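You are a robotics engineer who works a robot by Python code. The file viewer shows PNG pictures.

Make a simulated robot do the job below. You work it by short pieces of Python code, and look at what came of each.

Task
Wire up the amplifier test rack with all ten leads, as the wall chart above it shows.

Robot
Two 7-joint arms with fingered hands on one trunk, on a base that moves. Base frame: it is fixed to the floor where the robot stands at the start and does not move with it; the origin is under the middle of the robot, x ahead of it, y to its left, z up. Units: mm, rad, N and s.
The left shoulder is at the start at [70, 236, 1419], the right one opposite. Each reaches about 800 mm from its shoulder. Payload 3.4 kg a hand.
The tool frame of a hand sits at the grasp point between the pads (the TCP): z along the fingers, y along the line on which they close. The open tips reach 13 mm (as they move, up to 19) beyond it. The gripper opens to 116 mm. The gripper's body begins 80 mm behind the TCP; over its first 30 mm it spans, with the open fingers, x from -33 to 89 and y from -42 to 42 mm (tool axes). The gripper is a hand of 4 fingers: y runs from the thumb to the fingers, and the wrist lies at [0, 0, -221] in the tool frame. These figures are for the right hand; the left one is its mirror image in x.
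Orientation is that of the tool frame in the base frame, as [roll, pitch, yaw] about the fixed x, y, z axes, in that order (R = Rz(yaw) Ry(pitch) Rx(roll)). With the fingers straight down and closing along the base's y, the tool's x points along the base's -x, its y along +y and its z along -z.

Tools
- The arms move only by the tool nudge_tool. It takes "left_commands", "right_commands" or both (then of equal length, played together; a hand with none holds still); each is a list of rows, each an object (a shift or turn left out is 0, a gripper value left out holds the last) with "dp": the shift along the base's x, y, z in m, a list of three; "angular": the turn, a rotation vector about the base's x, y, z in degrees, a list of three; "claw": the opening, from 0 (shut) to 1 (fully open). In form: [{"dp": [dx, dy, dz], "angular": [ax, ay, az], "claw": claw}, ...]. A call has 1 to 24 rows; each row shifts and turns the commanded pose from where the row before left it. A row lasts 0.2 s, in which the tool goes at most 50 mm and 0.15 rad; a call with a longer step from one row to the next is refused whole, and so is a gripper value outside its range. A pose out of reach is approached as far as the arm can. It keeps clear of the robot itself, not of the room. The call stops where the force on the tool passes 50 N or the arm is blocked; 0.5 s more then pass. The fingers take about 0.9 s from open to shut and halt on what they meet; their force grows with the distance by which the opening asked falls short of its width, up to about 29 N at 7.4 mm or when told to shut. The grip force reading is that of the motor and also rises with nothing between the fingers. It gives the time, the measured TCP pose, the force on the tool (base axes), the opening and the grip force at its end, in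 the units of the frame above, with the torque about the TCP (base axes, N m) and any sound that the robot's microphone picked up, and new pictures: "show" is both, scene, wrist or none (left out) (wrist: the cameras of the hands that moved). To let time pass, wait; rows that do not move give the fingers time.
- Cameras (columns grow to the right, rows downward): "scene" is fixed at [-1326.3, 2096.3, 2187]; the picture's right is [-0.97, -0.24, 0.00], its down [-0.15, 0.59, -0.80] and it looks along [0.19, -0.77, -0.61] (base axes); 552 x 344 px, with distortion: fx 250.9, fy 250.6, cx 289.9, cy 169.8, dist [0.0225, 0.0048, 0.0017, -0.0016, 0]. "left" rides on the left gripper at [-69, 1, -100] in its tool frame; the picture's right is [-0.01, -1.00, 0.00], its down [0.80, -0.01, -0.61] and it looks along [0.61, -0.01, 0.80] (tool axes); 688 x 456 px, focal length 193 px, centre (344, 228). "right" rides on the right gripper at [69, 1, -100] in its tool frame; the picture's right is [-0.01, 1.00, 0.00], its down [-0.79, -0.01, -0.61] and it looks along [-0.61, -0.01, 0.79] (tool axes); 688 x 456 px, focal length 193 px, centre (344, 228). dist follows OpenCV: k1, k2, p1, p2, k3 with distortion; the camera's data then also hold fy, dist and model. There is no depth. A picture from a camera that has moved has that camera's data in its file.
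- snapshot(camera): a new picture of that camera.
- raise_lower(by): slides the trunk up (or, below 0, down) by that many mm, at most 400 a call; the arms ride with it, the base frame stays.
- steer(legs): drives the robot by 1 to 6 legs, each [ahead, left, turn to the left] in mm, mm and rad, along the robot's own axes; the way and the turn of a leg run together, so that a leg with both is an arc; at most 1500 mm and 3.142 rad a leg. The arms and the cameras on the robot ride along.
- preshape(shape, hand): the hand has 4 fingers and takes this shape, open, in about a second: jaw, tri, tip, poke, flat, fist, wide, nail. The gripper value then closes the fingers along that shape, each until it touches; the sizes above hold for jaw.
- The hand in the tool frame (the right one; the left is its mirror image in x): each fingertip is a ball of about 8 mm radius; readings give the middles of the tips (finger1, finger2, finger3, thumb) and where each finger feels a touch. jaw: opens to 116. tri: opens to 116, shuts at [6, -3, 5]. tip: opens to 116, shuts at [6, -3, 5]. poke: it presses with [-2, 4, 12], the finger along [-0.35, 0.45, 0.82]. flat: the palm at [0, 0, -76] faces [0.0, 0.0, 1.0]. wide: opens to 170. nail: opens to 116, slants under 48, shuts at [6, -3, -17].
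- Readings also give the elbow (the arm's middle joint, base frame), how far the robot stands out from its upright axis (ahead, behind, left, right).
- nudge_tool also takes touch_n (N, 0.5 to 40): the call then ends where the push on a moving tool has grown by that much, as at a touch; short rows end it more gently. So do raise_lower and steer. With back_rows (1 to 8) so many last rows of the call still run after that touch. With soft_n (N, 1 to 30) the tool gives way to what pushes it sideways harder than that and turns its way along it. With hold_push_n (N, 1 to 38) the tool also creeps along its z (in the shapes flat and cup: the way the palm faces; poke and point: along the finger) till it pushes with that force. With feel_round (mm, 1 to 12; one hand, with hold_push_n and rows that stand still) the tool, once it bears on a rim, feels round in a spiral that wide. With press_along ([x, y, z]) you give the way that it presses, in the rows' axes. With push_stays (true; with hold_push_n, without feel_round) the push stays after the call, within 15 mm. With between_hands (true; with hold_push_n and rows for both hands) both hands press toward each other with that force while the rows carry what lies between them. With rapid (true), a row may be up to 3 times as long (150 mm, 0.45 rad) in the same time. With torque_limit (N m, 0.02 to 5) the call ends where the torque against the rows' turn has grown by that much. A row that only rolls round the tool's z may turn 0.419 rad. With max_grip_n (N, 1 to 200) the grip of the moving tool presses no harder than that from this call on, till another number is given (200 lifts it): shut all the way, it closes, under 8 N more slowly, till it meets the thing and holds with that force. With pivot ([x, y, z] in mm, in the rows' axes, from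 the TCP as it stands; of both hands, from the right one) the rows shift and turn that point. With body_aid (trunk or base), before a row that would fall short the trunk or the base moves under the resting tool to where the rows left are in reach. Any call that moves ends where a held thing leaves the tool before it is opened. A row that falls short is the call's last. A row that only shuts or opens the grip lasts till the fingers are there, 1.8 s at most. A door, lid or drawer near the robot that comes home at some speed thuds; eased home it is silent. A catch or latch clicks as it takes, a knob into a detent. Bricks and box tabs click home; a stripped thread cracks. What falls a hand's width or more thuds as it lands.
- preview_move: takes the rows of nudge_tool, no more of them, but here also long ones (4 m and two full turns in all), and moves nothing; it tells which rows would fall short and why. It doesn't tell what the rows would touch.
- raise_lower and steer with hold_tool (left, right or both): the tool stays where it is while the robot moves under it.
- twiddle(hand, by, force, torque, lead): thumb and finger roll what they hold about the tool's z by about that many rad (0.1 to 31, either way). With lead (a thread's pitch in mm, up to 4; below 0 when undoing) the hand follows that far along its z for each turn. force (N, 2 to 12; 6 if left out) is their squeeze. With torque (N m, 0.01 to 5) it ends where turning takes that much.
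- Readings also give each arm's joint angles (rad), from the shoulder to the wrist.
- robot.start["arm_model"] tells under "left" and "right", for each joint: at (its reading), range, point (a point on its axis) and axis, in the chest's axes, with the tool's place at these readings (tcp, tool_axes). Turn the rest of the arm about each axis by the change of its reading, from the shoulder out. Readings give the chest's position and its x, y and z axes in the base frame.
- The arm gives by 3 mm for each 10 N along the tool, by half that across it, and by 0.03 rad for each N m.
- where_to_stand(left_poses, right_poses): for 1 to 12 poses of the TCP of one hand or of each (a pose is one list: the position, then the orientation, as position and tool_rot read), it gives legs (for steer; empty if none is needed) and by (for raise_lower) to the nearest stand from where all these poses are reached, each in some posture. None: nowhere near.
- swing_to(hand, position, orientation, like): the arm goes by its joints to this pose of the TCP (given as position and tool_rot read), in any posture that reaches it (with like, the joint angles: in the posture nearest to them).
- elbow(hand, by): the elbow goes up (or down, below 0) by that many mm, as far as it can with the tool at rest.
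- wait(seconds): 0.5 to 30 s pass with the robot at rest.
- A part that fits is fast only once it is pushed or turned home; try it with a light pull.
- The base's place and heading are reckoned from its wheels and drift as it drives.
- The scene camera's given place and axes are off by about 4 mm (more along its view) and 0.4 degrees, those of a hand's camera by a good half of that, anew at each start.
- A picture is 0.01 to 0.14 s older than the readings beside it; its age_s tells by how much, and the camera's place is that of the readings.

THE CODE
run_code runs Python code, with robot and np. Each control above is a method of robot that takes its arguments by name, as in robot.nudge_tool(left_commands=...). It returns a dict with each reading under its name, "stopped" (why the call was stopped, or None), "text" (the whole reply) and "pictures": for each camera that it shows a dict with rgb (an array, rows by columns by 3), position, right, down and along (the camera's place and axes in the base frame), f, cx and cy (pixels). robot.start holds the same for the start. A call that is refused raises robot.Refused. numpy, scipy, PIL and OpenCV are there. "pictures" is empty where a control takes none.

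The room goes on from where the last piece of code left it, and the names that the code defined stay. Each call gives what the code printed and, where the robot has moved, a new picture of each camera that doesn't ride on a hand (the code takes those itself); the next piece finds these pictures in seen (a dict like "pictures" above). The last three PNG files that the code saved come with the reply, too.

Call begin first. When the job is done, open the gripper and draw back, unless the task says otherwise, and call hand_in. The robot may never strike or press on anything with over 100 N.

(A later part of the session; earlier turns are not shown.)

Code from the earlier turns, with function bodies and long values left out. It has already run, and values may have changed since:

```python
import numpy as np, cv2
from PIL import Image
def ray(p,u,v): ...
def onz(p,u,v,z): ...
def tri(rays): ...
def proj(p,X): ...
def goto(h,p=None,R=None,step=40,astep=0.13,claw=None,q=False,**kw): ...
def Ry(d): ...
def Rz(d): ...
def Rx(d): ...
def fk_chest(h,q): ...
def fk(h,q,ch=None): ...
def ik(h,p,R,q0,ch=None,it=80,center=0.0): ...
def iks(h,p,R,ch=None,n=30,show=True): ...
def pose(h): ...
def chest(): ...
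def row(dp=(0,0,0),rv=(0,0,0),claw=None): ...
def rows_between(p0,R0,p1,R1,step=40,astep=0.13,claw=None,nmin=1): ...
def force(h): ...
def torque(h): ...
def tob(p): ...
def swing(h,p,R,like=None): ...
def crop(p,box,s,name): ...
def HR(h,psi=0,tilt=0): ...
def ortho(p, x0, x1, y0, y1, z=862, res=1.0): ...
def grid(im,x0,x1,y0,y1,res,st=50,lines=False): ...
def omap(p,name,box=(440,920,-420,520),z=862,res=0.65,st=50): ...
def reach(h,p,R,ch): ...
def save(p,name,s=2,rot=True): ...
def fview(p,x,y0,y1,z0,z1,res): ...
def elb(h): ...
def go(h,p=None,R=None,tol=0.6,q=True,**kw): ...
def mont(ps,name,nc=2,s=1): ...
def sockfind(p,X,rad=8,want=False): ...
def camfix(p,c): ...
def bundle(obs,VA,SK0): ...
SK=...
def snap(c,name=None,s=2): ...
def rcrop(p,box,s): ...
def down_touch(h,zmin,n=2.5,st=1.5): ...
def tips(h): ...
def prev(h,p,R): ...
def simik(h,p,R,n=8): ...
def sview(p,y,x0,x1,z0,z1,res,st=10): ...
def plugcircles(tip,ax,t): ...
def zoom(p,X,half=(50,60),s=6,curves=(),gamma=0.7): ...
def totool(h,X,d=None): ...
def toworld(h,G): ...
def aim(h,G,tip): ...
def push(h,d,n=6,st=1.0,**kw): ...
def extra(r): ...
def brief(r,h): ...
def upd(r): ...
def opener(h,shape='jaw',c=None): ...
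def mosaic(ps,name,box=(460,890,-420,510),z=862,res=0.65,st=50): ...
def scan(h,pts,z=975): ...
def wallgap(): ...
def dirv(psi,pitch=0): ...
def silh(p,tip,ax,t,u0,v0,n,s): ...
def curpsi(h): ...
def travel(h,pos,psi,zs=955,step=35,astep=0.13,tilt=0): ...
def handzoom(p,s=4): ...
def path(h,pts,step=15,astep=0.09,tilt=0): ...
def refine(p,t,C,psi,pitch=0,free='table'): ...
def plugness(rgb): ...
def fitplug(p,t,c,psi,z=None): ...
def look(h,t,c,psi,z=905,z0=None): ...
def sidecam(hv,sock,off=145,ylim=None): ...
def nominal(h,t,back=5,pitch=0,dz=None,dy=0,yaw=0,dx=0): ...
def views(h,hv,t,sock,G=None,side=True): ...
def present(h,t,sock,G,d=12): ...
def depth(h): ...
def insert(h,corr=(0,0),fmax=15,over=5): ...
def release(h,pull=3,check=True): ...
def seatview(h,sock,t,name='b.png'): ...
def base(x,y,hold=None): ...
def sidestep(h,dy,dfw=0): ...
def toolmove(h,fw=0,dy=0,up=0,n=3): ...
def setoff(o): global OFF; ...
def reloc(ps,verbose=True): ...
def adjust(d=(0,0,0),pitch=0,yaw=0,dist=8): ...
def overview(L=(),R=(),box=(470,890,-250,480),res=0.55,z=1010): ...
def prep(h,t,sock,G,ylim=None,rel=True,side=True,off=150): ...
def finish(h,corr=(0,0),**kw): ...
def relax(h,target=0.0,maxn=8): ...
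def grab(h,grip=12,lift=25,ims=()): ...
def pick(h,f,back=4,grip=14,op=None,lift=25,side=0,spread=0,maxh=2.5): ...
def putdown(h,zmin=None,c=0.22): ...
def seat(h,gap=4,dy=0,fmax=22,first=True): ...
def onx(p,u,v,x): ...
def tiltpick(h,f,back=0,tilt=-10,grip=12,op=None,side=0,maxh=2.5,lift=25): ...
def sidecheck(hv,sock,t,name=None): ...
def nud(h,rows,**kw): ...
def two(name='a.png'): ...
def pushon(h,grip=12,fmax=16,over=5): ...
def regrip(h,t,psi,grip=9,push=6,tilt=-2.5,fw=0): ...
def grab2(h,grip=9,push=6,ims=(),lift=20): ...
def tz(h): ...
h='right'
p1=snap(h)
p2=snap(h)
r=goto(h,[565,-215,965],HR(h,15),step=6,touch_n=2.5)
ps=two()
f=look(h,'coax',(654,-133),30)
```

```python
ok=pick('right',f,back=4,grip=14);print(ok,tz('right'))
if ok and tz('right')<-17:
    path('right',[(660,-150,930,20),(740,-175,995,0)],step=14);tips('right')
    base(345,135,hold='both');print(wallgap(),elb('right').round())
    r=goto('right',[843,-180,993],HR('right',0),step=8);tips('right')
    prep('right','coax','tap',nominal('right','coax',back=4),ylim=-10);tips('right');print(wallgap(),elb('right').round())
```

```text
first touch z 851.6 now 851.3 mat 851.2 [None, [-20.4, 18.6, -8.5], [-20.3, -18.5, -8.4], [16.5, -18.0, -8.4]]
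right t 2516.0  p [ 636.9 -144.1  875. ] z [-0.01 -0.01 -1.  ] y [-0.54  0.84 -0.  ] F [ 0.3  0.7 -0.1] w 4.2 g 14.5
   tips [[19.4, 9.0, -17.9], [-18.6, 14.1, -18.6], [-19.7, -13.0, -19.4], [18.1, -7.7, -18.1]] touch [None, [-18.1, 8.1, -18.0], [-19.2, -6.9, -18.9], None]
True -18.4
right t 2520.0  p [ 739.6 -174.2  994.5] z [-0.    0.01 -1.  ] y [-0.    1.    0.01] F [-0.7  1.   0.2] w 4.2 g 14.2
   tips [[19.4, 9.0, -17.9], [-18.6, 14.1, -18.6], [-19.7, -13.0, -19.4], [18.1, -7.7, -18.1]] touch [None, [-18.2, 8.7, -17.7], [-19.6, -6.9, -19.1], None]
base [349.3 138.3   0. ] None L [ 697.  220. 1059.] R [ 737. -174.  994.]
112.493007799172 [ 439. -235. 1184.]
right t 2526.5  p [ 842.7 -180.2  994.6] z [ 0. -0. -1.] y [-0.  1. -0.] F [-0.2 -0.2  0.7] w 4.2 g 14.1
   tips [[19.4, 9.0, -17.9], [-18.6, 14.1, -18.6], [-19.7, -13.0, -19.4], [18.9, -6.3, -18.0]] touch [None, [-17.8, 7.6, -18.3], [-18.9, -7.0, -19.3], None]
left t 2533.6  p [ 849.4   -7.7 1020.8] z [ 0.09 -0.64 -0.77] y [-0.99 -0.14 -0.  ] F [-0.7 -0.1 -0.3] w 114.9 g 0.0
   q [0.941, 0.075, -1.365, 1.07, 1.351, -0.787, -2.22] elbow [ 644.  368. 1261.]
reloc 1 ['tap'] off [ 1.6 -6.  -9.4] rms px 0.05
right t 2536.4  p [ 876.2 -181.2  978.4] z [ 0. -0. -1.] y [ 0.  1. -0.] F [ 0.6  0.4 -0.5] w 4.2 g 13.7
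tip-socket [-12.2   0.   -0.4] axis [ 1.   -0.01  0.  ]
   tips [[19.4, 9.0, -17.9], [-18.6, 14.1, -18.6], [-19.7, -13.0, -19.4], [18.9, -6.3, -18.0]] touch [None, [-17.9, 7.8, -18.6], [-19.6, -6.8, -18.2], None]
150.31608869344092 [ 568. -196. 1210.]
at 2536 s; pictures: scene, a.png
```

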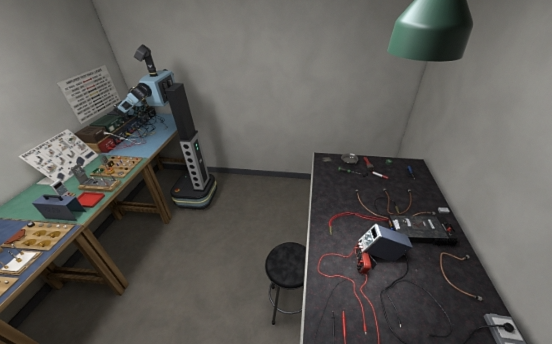

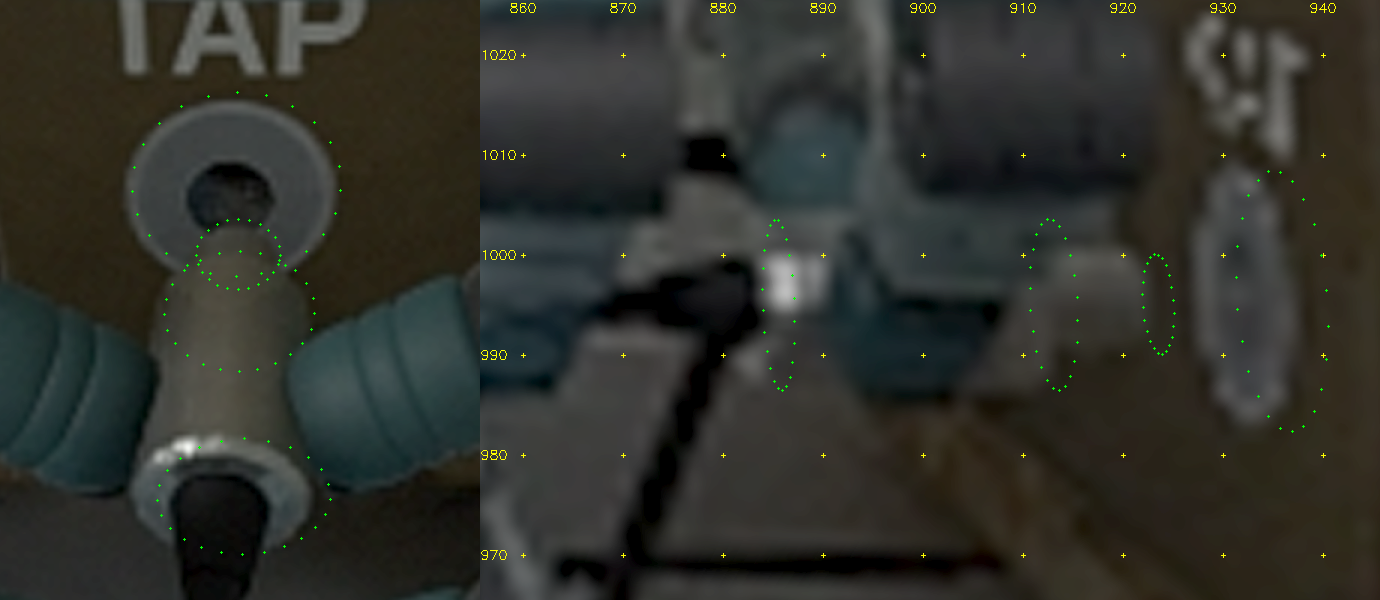

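```python
adjust((2,-0.6,0.1),pitch=0,yaw=-2,dist=7)
views('right','left','coax','tap')
```

```text
right t 2537.1  p [ 879.  -183.   978.8] z [-0.    0.01 -1.  ] y [-0.03  1.    0.01] F [-0.4 -0.9  0. ] w 4.2 g 13.7
tip-socket [-7.5 -0.7  0.1] axis [ 1. -0. -0.]
at 2537 s; pictures: scene, a.png
```

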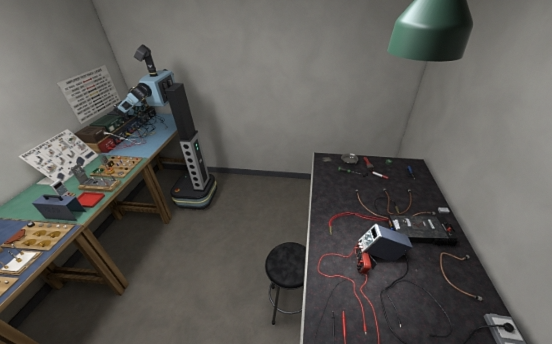

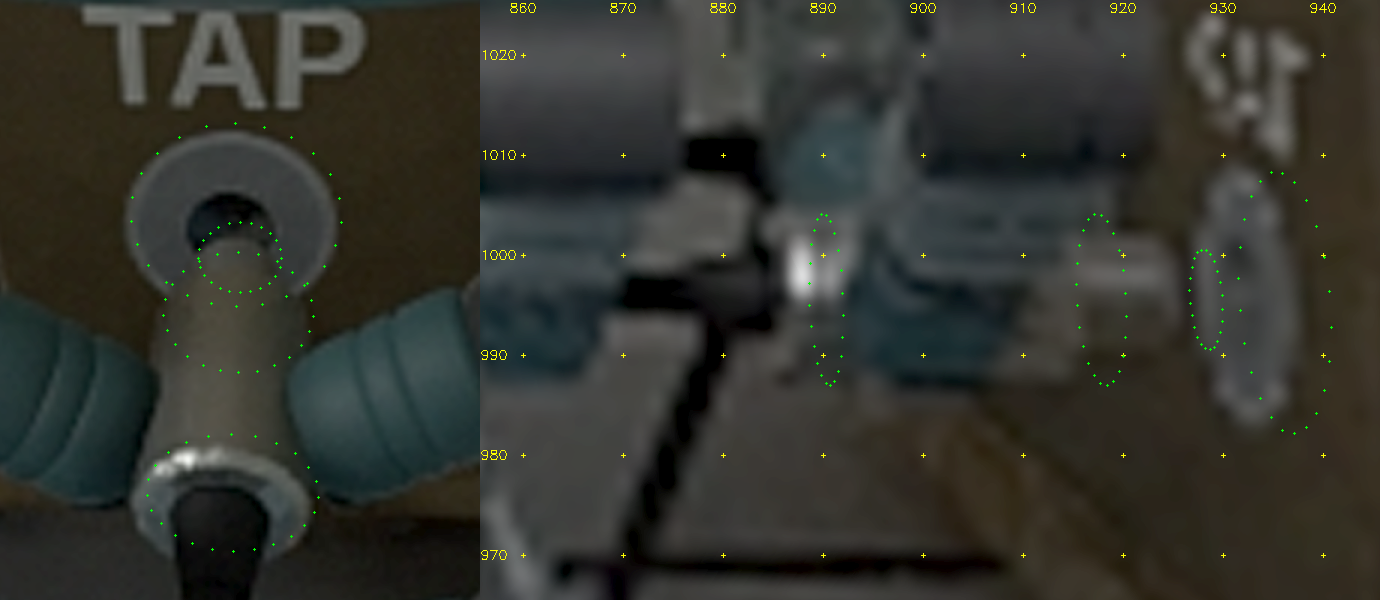

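```python
finish('right',(0.7,-0.6),fmax=16)
```

```text
d [-0.7  1.1 -0.2] F [-1.   0.3  0.8]
  d [ 1.   0.9 -0.7] F [-0.4  0.1 -0.3] g 13.8 
  d [2.  0.2 0.1] F [-1.2  0.1 -0.6] g 14.0 
  d [ 4.3  0.2 -1.8] F [-2.6  0.6  0.8] g 13.7 
  d [ 3.7  0.3 -0.5] F [-4.8  0.8  0. ] g 14.2 
  d [6.1 1.8 0.4] F [-5.1  0.1 -0.7] g 14.2 
  d [ 8.5 -0.3 -0.1] F [-8.5 -0.9  0.2] g 14.6 
  d [ 7.5  0.6 -0.8] F [-11.2   0.8   1.3] g 14.2 
   >>> heard snap at 2546.8
  d [13.3  0.4  0.8] F [-8.  -1.1  0.1] g 14.2 
  d [13.6  0.4  0.8] F [-8.5  0.3  0.5]
SNAP
   pull 4.0
   pull moved -0.6
at 2556 s; pictures: scene, b.png
```

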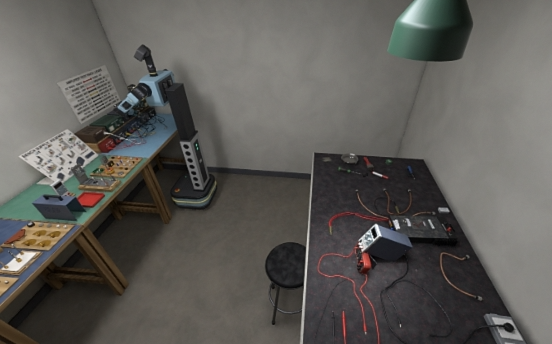

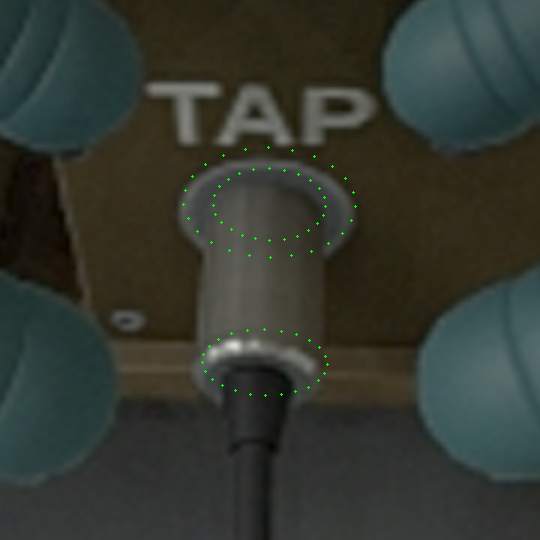

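```python
sidecheck('left','tap','coax','b.png')
goto('right',[800,-170,1070],HR('right',0),step=20)
goto('left',[830,10,1075],HR('left',-75,35),step=20);goto('left',[770,100,1080],HR('left',-40,20));travel('left',[720,280,1070],0,zs=1070)
base(305,150,hold='both');print(wallgap(),elb('right').round())
M=overview(R=[(750,-130),(640,-130)],box=(470,860,-400,100),res=0.42,z=1040);print(wallgap(),elb('right').round())
```

```text
right t 2558.2  p [ 798.1 -170.8 1069.7] z [ 0. -0. -1.] y [-0.  1. -0.] F [0.3 0.8 0.2] w 24.0 g 0.0
left t 2559.4  p [ 830.5    9.7 1076.9] z [ 0.16 -0.55 -0.82] y [-0.96 -0.26 -0.01] F [1.  0.5 0.1] w 114.9 g 0.1
left t 2561.3  p [ 769.1  100.4 1079.2] z [ 0.26 -0.22 -0.94] y [-0.64 -0.77  0.01] F [-0.1  0.3  0. ] w 114.9 g 0.0
base [304.4 151.4   0. ] None L [ 722.  281. 1080.] R [ 799. -170. 1069.]
125.61599652215347 [ 506. -220. 1220.]
52.53214442293631 [ 375. -285. 1230.]
at 2571 s; pictures: scene, b.png, a.png
```

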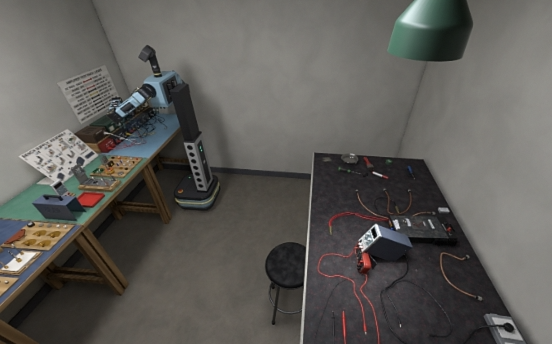

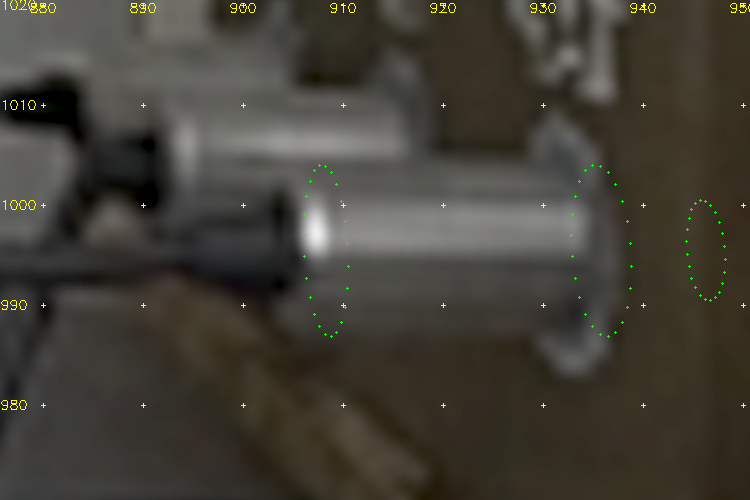

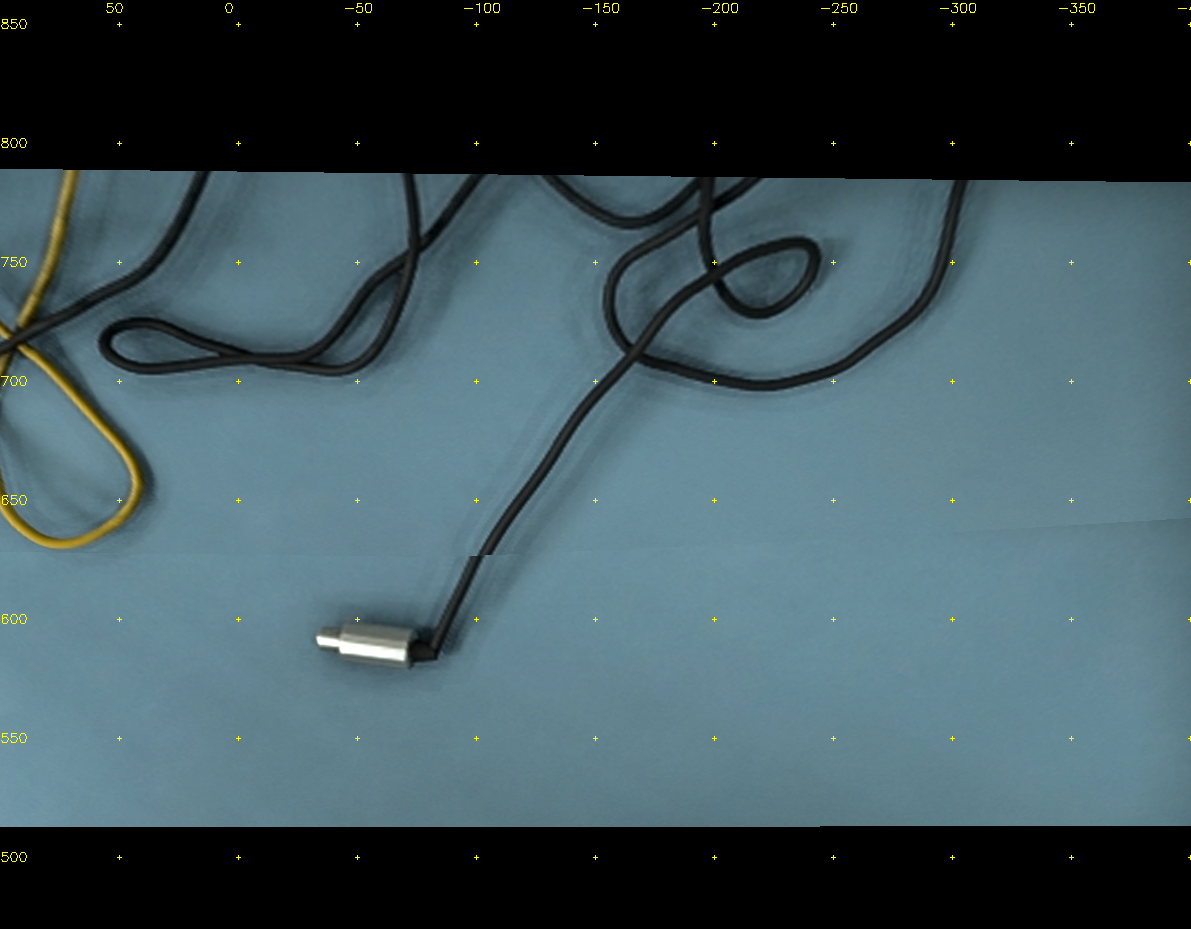

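```python
h='right';upd(robot.elbow(hand='right',by=-50));print(wallgap())
f=look(h,'coax',(589,-57),80);Image.fromarray(f['im']).save('b.png');print(wallgap(),elb('right').round())
if f['score']>0.42: ok=pick(h,f,back=4,grip=14);print(ok,tz(h))
```

```text
126.26950172568957
  coarse [587.77 -56.49 867.4 ] 81.8
plug [587.5  -60.65 867.4 ] 82.8 score 0.43
76.71756203675352 [ 360. -264. 1207.]
   first touch z 852.5 now 852.2 mat 851.2 [None, None, None, [17.9, -18.6, -8.2]]
right t 2588.2  p [584.2 -83.8 875.8] z [-0. -0. -1.] y [-0.99  0.13  0.  ] F [ 0.3 -1.3  0.2] w 0.0 g 13.8
   tips [[18.1, 6.2, -16.9], [-19.4, 7.5, -21.6], [-18.8, -5.9, -21.5], [19.8, -4.1, -17.3]] touch None
False None
at 2588 s; pictures: scene, b.png, a.png
```

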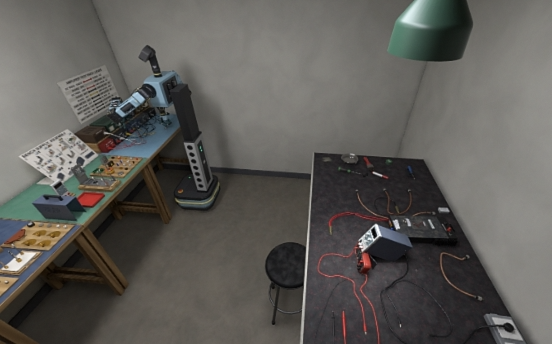

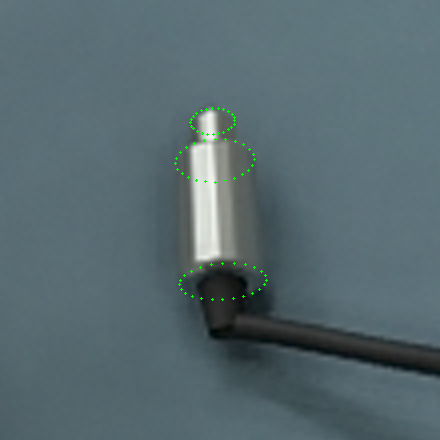

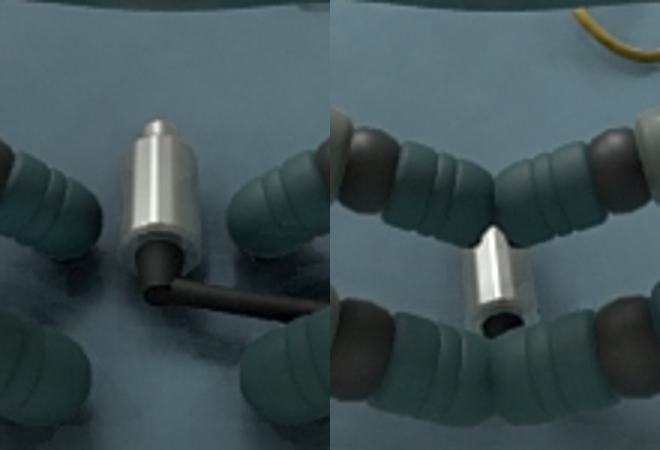

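```python
nud(h,[row([0,0,10])]*3)
f=look(h,'coax',(588,-59),82);Image.fromarray(f['im']).save('b.png')
psi=f['psi'];P=f['c']-dirv(psi)*(3+19);op=(16.8+8)/116
nud(h,[row(claw=op)]);go(h,[P[0],P[1],870],HR(h,psi,-2),tol=1,step=15)
nud(h,[row([0,0,-2.5])]*9,touch_n=2.5);r=nud(h,[row()]*6,hold_push_n=6);brief(r,h);tips(h)
p1=snap(h);Image.fromarray(handzoom(p1,4)).save('a.png')
```

```text
coarse [587.4 -55.9 867.4] 86.4
plug [587.26 -59.71 867.4 ] 86.9 score 0.43
right t 2598.5  p [586.3 -82.3 852.6] z [ 0.01 -0.03 -1.  ] y [-1.    0.05 -0.01] F [-1.3 -0.6  7.4] w 24.8 g 0.1
   tips [[19.0, 20.3, -17.9], [-18.6, 19.6, -18.2], [-18.7, -21.1, -18.6], [19.0, -20.4, -17.3]] touch [None, [-22.9, 17.8, -8.3], [-23.0, -18.9, -8.2], None]
at 2599 s; pictures: scene, b.png, a.png
```

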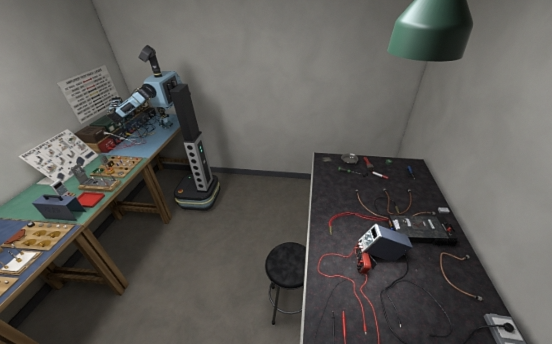

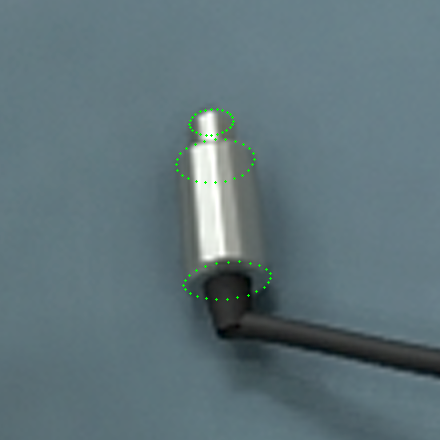

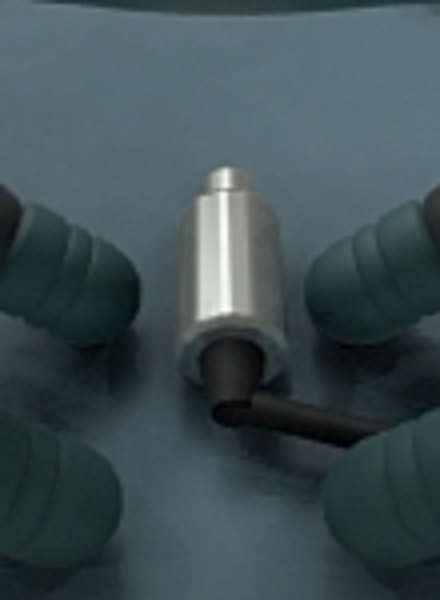

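```python
d=dirv(psi-90)*1.0
nud(h,[row(d/2)]*2+[row()]*2,hold_push_n=5)
grab2(h,10,6,[snap(h)]);print(tz(h))
```

```text
tips [[20.1, 7.1, -16.4], [-18.8, 14.2, -18.1], [-19.2, -13.0, -18.1], [18.1, -3.1, -16.4]] touch [None, [-18.9, 8.1, -17.9], [-19.0, -8.1, -17.9], None]
right t 2603.2  p [586.6 -81.8 870.2] z [ 0.01 -0.04 -1.  ] y [-1.    0.05 -0.01] F [ 0.1 -0.7  0. ] w 0.0 g 10.1
   tips [[19.3, 6.8, -17.6], [-18.8, 14.2, -18.1], [-19.2, -13.0, -18.1], [19.1, -3.4, -16.9]] touch [None, [-19.3, 8.7, -18.5], [-19.4, -6.2, -18.3], None]
-18.4
at 2603 s; pictures: scene, a.png
```

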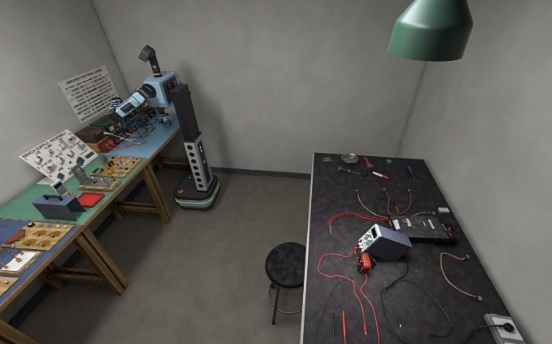

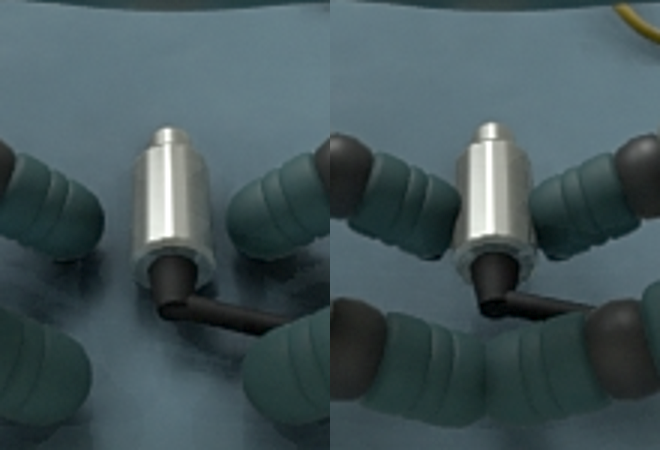

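```python
nud(h,[row(claw=0.0)],max_grip_n=13)
for w in [(620,-70,920,87),(690,-60,980,70),(740,-70,1005,35),(770,-95,1010,0)]:
    path(h,[w],step=12,astep=0.08);print(tz(h),wallgap())
    if tz(h) is None or tz(h)>-16: raise RuntimeError('creep')
p=snap(h);Image.fromarray(np.hstack([handzoom(p,4),cv2.resize(np.ascontiguousarray(p['rgb'][::-1,::-1]),(905,600))])).save('a.png')
```

```text
right t 2605.9  p [621.3 -69.4 920.1] z [-0. -0. -1.] y [-1.    0.05  0.  ] F [ 0.2 -0.  -0.3] w 0.0 g 12.8
-17.9 74.33101268297946
right t 2608.8  p [688.8 -61.4 980.5] z [-0.01  0.01 -1.  ] y [-0.94  0.34  0.01] F [-0.1  0.6  0.1] w 0.0 g 12.7
-17.6 104.96594184062968
right t 2611.2  p [ 739.7  -68.5 1004.7] z [ 0.   -0.01 -1.  ] y [-0.57  0.82 -0.  ] F [0.7 0.7 0.5] w 0.0 g 13.2
-18.0 145.88036448040634
right t 2613.8  p [ 770.5  -95.1 1010.2] z [-0.  0. -1.] y [-0.  1.  0.] F [0.4 0.7 0.4] w 0.0 g 13.0
-18.5 171.95081631675603
at 2614 s; pictures: scene, a.png
```

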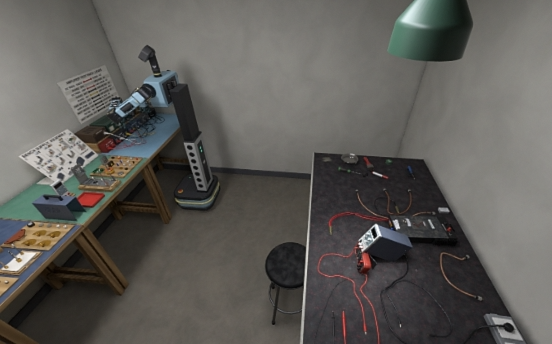

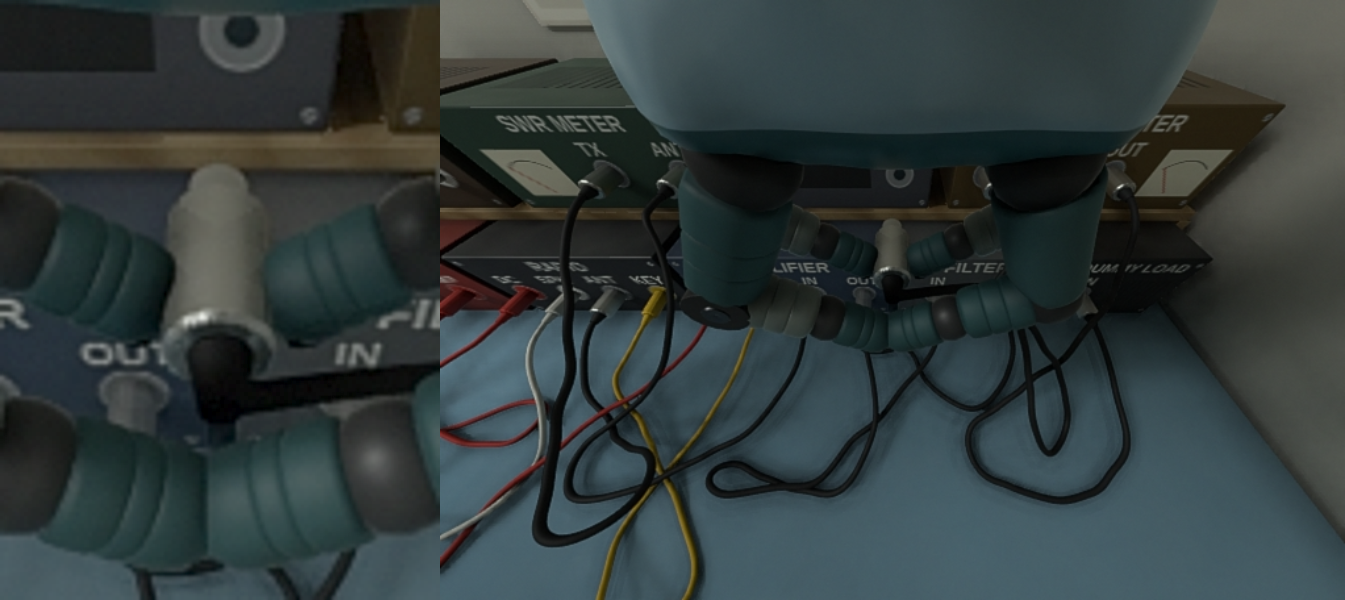

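```python
base(345,140,hold='both');print(wallgap(),elb('right').round())
r=goto('right',[843,-101,993],HR('right',0),step=7);print(tz(h))
pa=snap('right')
travel('left',[790,110,1070],-60,tilt=25,zs=1070)
go('left',[845,45,1055],HR('left',-82,40),tol=4,step=20);go('left',[848,40,1026],HR('left',-82,40),tol=4,step=10,q=False)
reloc([pa,snap('left')])
present('right','coax','counter',nominal('right','coax',back=3.5,pitch=2));views('right','left','coax','counter');print(tz(h))
```

```text
base [344.5 139.4   0. ] None L [ 721.  281. 1079.] R [ 771.  -95. 1010.]
159.06093564248482 [ 484. -190. 1169.]
right t 2619.4  p [842.8 -99.3 992.4] z [-0.  0. -1.] y [-0.  1.  0.] F [-0.2  0.2  0. ] w 0.0 g 13.5
-17.7
left t 2624.5  p [ 848.4   38.  1027.1] z [ 0.08 -0.64 -0.77] y [-0.99 -0.13  0.  ] F [ 1.  -0.3  0.2] w 114.9 g 0.1
   q [0.916, 0.234, -1.321, 1.223, 1.361, -0.829, -2.241] elbow [ 638.  411. 1260.]
reloc 1 ['counter'] off [-0.3 -5.4 -9.6] rms px 0.1
right t 2626.8  p [ 875.3 -101.8  979.5] z [-0.04  0.   -1.  ] y [0. 1. 0.] F [ 0.5  0.4 -0.9] w 0.0 g 12.9
tip-socket [-12.1  -0.7  -0.2] axis [ 1.   -0.   -0.01]
-17.9
at 2627 s; pictures: scene, a.png
```

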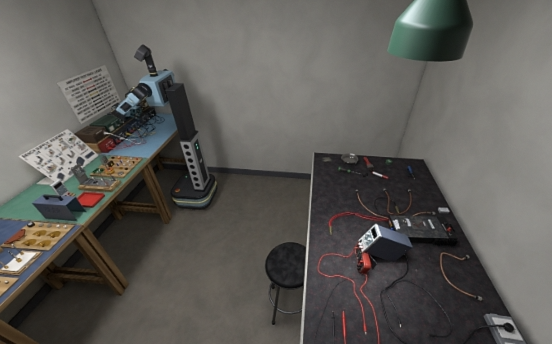

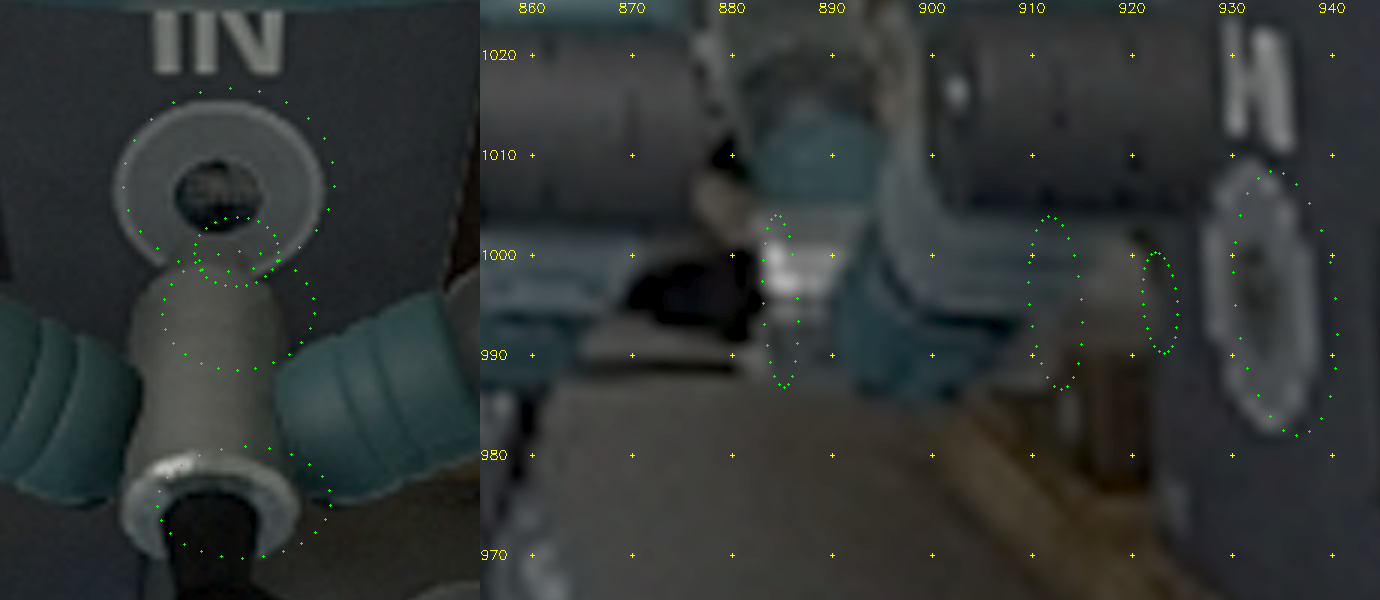

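```python
adjust((1.5,2.0,-0.5),pitch=-2,dist=6)
views('right','left','coax','counter');print(tz(h))
```

```text
right t 2628.1  p [ 879.7 -101.9  979.2] z [ 0. -0. -1.] y [ 0.  1. -0.] F [ 0.3 -0.2 -1.5] w 0.0 g 12.5
tip-socket [-6.9  1.3  1. ] axis [ 1. -0.  0.]
-17.8
at 2628 s; pictures: scene, a.png
```

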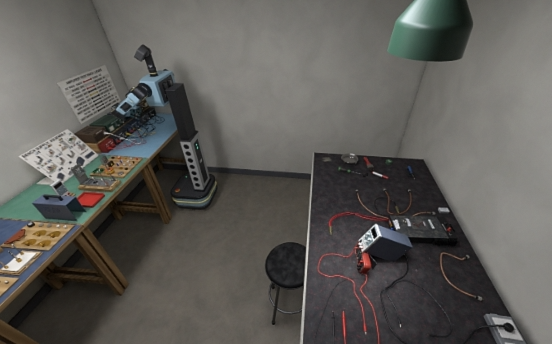

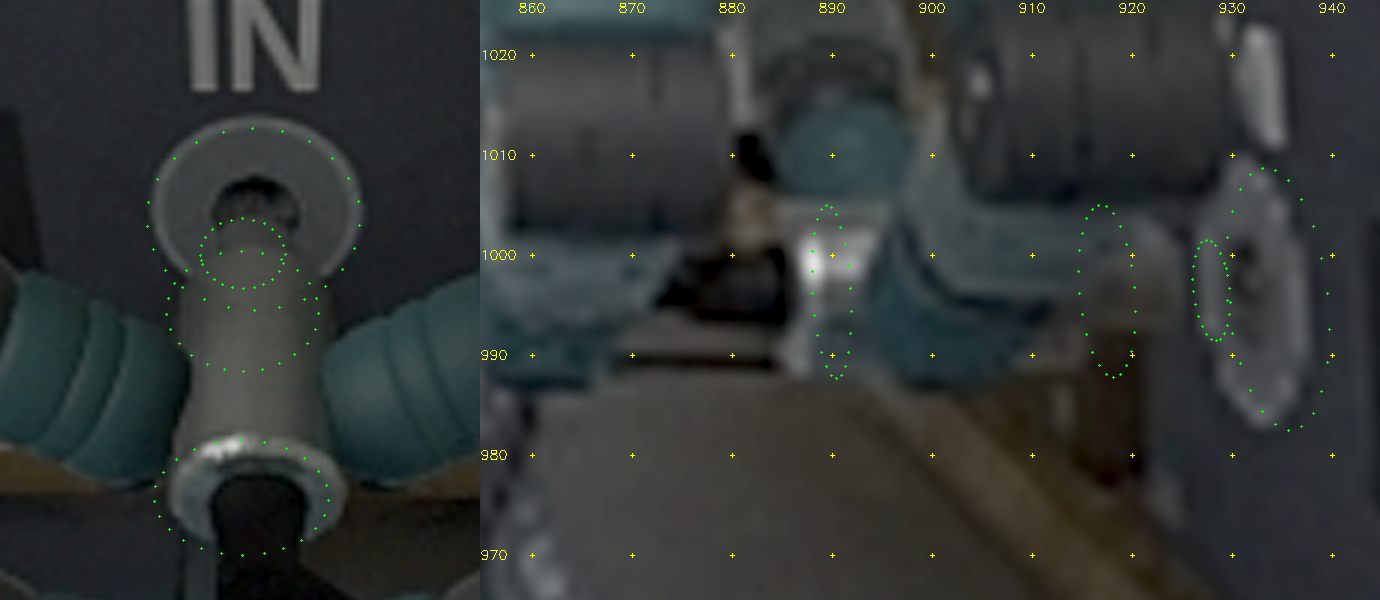

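```python
nud(h,[row(claw=0.0)],max_grip_n=14)
finish('right',(-0.3,-0.8),fmax=16)
```

```text
d [-1.9  0.   1. ] F [-0.7 -0.3 -0.8]
  d [ 0.2 -0.7  1. ] F [-0.9  0.1 -0.4] g 13.6 
  d [1.8 0.1 1.2] F [-0.2  0.  -0.6] g 14.1 
  d [ 3.5 -0.6  1.2] F [-1.7  0.7 -0.7] g 14.3 
  d [ 6.1 -1.5  0.3] F [-3.3 -0.  -0.7] g 14.5 
  d [6.7 0.3 0.4] F [-3.3  0.9  0.4] g 14.6 
  d [ 8.6 -0.9 -0.9] F [-6.1  0.5 -0.9] g 13.5 
  d [ 9.1 -0.4  0.9] F [-8.8  0.2 -0.4] g 14.1 
  d [11.1  0.3  0.9] F [-9.7  1.   0.3] g 14.3 
  d [12.9  0.5  1.4] F [-9.9 -0.1  1.3] g 13.9 
  d [15.1 -0.4 -0. ] F [-11.    1.5   0.1] g 14.6 
  d [16.2  0.1  1.1] F [-11.5   1.6   1. ] g 13.9 
no snap
tip-socket [16.2  0.1  1.1] axis [1.   0.   0.01]
at 2641 s; pictures: scene, a.png
```

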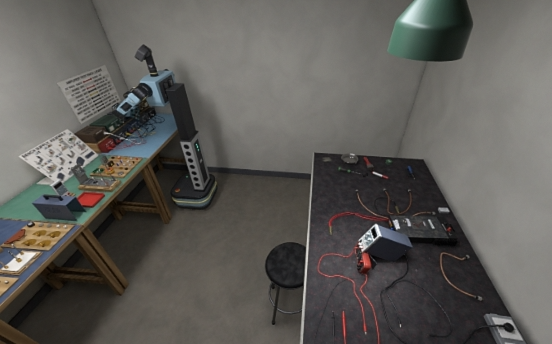

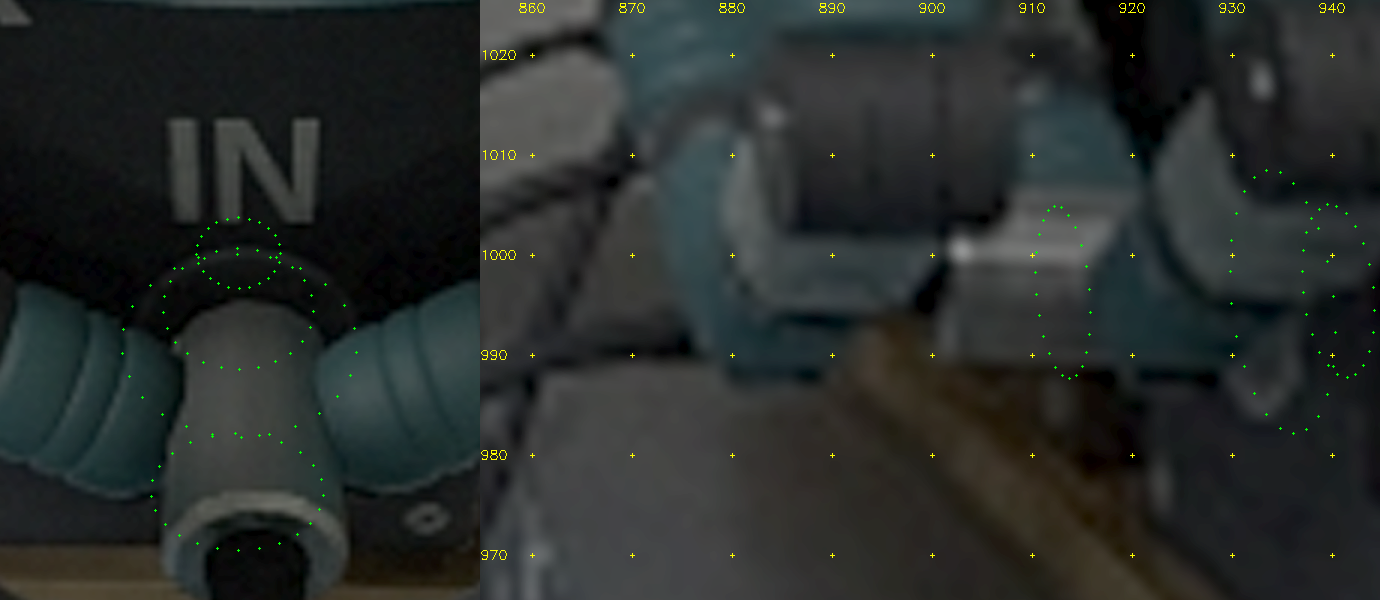

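```python
r=nud(h,[row([-1,0,0],claw=0.13),row([-1.5,0,0],claw=0.18),row([-1.5,0,0],claw=0.215),row([-1,0,0])]);brief(r,h)
nud(h,[row([-2,0,6])]*4+[row([-4,0,10])]*2)
im=sidecheck('left','counter','coax');im2=seatview(h,'counter','coax',None)
Image.fromarray(np.hstack([im,im2[:500]])).save('a.png');print(SK['counter'])
```

```text
right t 2642.8  p [ 901.8 -103.3  978.7] z [ 0.  0. -1.] y [0. 1. 0.] F [ 0.7  0.1 -0.5] w 26.0 g 0.0
[ 934.81 -101.19  995.5 ]
at 2645 s; pictures: scene, a.png
```

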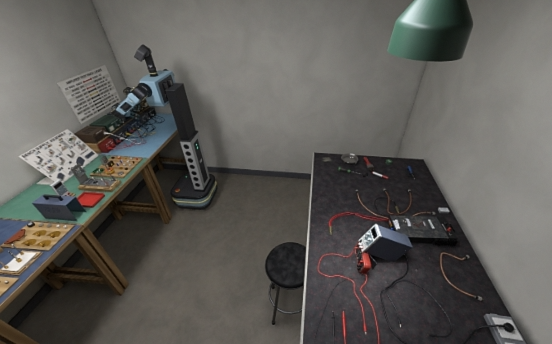

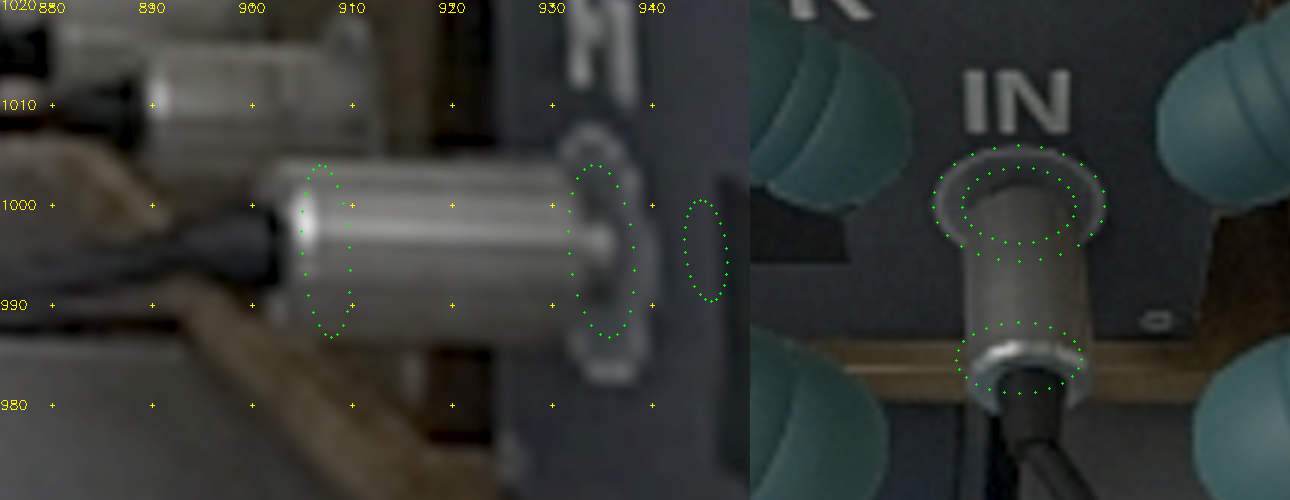

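```python
goto('left',[845,60,1045],HR('left',-82,40),step=15)
seat('right',gap=4,dy=-0.5,first=False)
```

```text
left t 2645.5  p [ 845.1   63.3 1046.6] z [ 0.09 -0.64 -0.76] y [-0.99 -0.14 -0.  ] F [ 0.3 -0.1  0.4] w 114.9 g 0.0
right t 2655.7  p [ 893.3 -102.9  998.6] z [ 0. -0. -1.] y [ 0.  1. -0.] F [ 0.2  0.6 -0.4] w 0.1 g 29.4
   tips [[18.8, 5.8, 5.1], [-18.1, 12.2, 3.6], [-19.7, -13.6, 3.6], [18.5, -4.5, 3.3]] touch [None, [-18.4, 8.5, 3.9], [-17.5, -8.0, 4.1], None]
  moved 0.1 F [-3.   1.4 -0.2] 
  moved 0.9 F [-9.2  0.8  0.3] 
  moved 1.4 F [-11.7   0.2  -1.5] 
   >>> heard snap at 2660.1
  moved 3.3 F [-10.5  -0.   -0.5] 
SNAP
   pull 3.0
at 2668 s; pictures: scene, b.png
```

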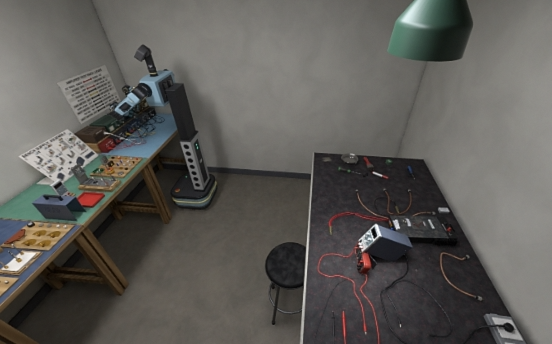

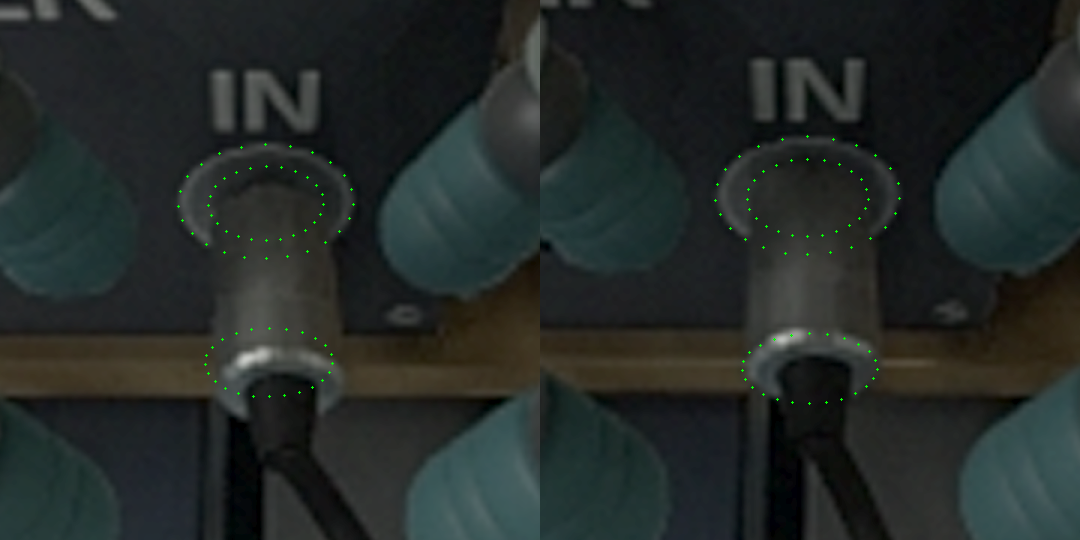

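```python
goto('right',[830,-110,1085],HR('right',0),step=20);nud('right',[row(claw=1.0)])
go('right',[760,-220,1085],HR('right',0),tol=5)
goto('left',[850,60,1085],HR('left',-85,25),step=15)
PS=[]
for y in (-10,80,180,280,380):
    go('left',[860,y,1080],HR('left',-88,20),tol=4,step=25);PS.append(snap('left'))
go('left',[780,380,1090],HR('left',-40,10),tol=5)
for y in (-200,-100):
    go('right',[860,y,1085],HR('right',88 if False else 0,0),tol=4,step=25) 
    PS.append(snap('right'))
print([p['position'].round() for p in PS],wallgap())
TY={k:('dc' if k in('feed_radio','feed_amp','radio_dc','amp_dc') else 'jack' if 'spk' in k else 'rca' if 'key' in k else 'coax') for k in SK}
def topcrop(p,k,res=0.22):
    X=SK[k];im=ortho(p,X[0]-48,X[0]+12,X[1]-24,X[1]+24,X[2],res)
    im=(255*(np.asarray(im)/255.)**0.7).astype(np.uint8).copy();cv2.putText(im,k,(3,im.shape[0]-6),cv2.FONT_HERSHEY_SIMPLEX,0.5,(0,255,255),1);return im
ims=[]
for k in SK:
    X=SK[k];best=min(PS[:5],key=lambda p:abs(p['position'][1]-X[1]-(25 if X[1]>50 else 25)))
    ims.append(topcrop(best,k))
H=min(i.shape[0] for i in ims);W=min(i.shape[1] for i in ims);ims=[i[:H,:W] for i in ims]
while len(ims)%6: ims.append(np.zeros_like(ims[0]))
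Image.fromarray(np.vstack([np.hstack(ims[i:i+6]) for i in range(0,len(ims),6)])).save('a.png')
```

```text
right t 2669.6  p [ 830.  -110.2 1083.8] z [-0.  0. -1.] y [0. 1. 0.] F [-0.7 -0.1 -0.1] w 28.7 g 0.1
   elbow guard 26 -> 49
left t 2674.0  p [ 850.7   59.9 1084.5] z [ 0.04 -0.42 -0.91] y [-1.   -0.09  0.  ] F [ 0.2 -0.7 -0.3] w 114.9 g 0.2
[array([ 856.,   92., 1150.]), array([ 856.,  185., 1148.]), array([ 855.,  282., 1152.]), array([ 855.,  383., 1150.]), array([ 855.,  481., 1150.]), array([ 793., -199., 1186.]), array([ 796.,  -99., 1187.])] 126.2856914144013
at 2691 s; pictures: scene, a.png
```

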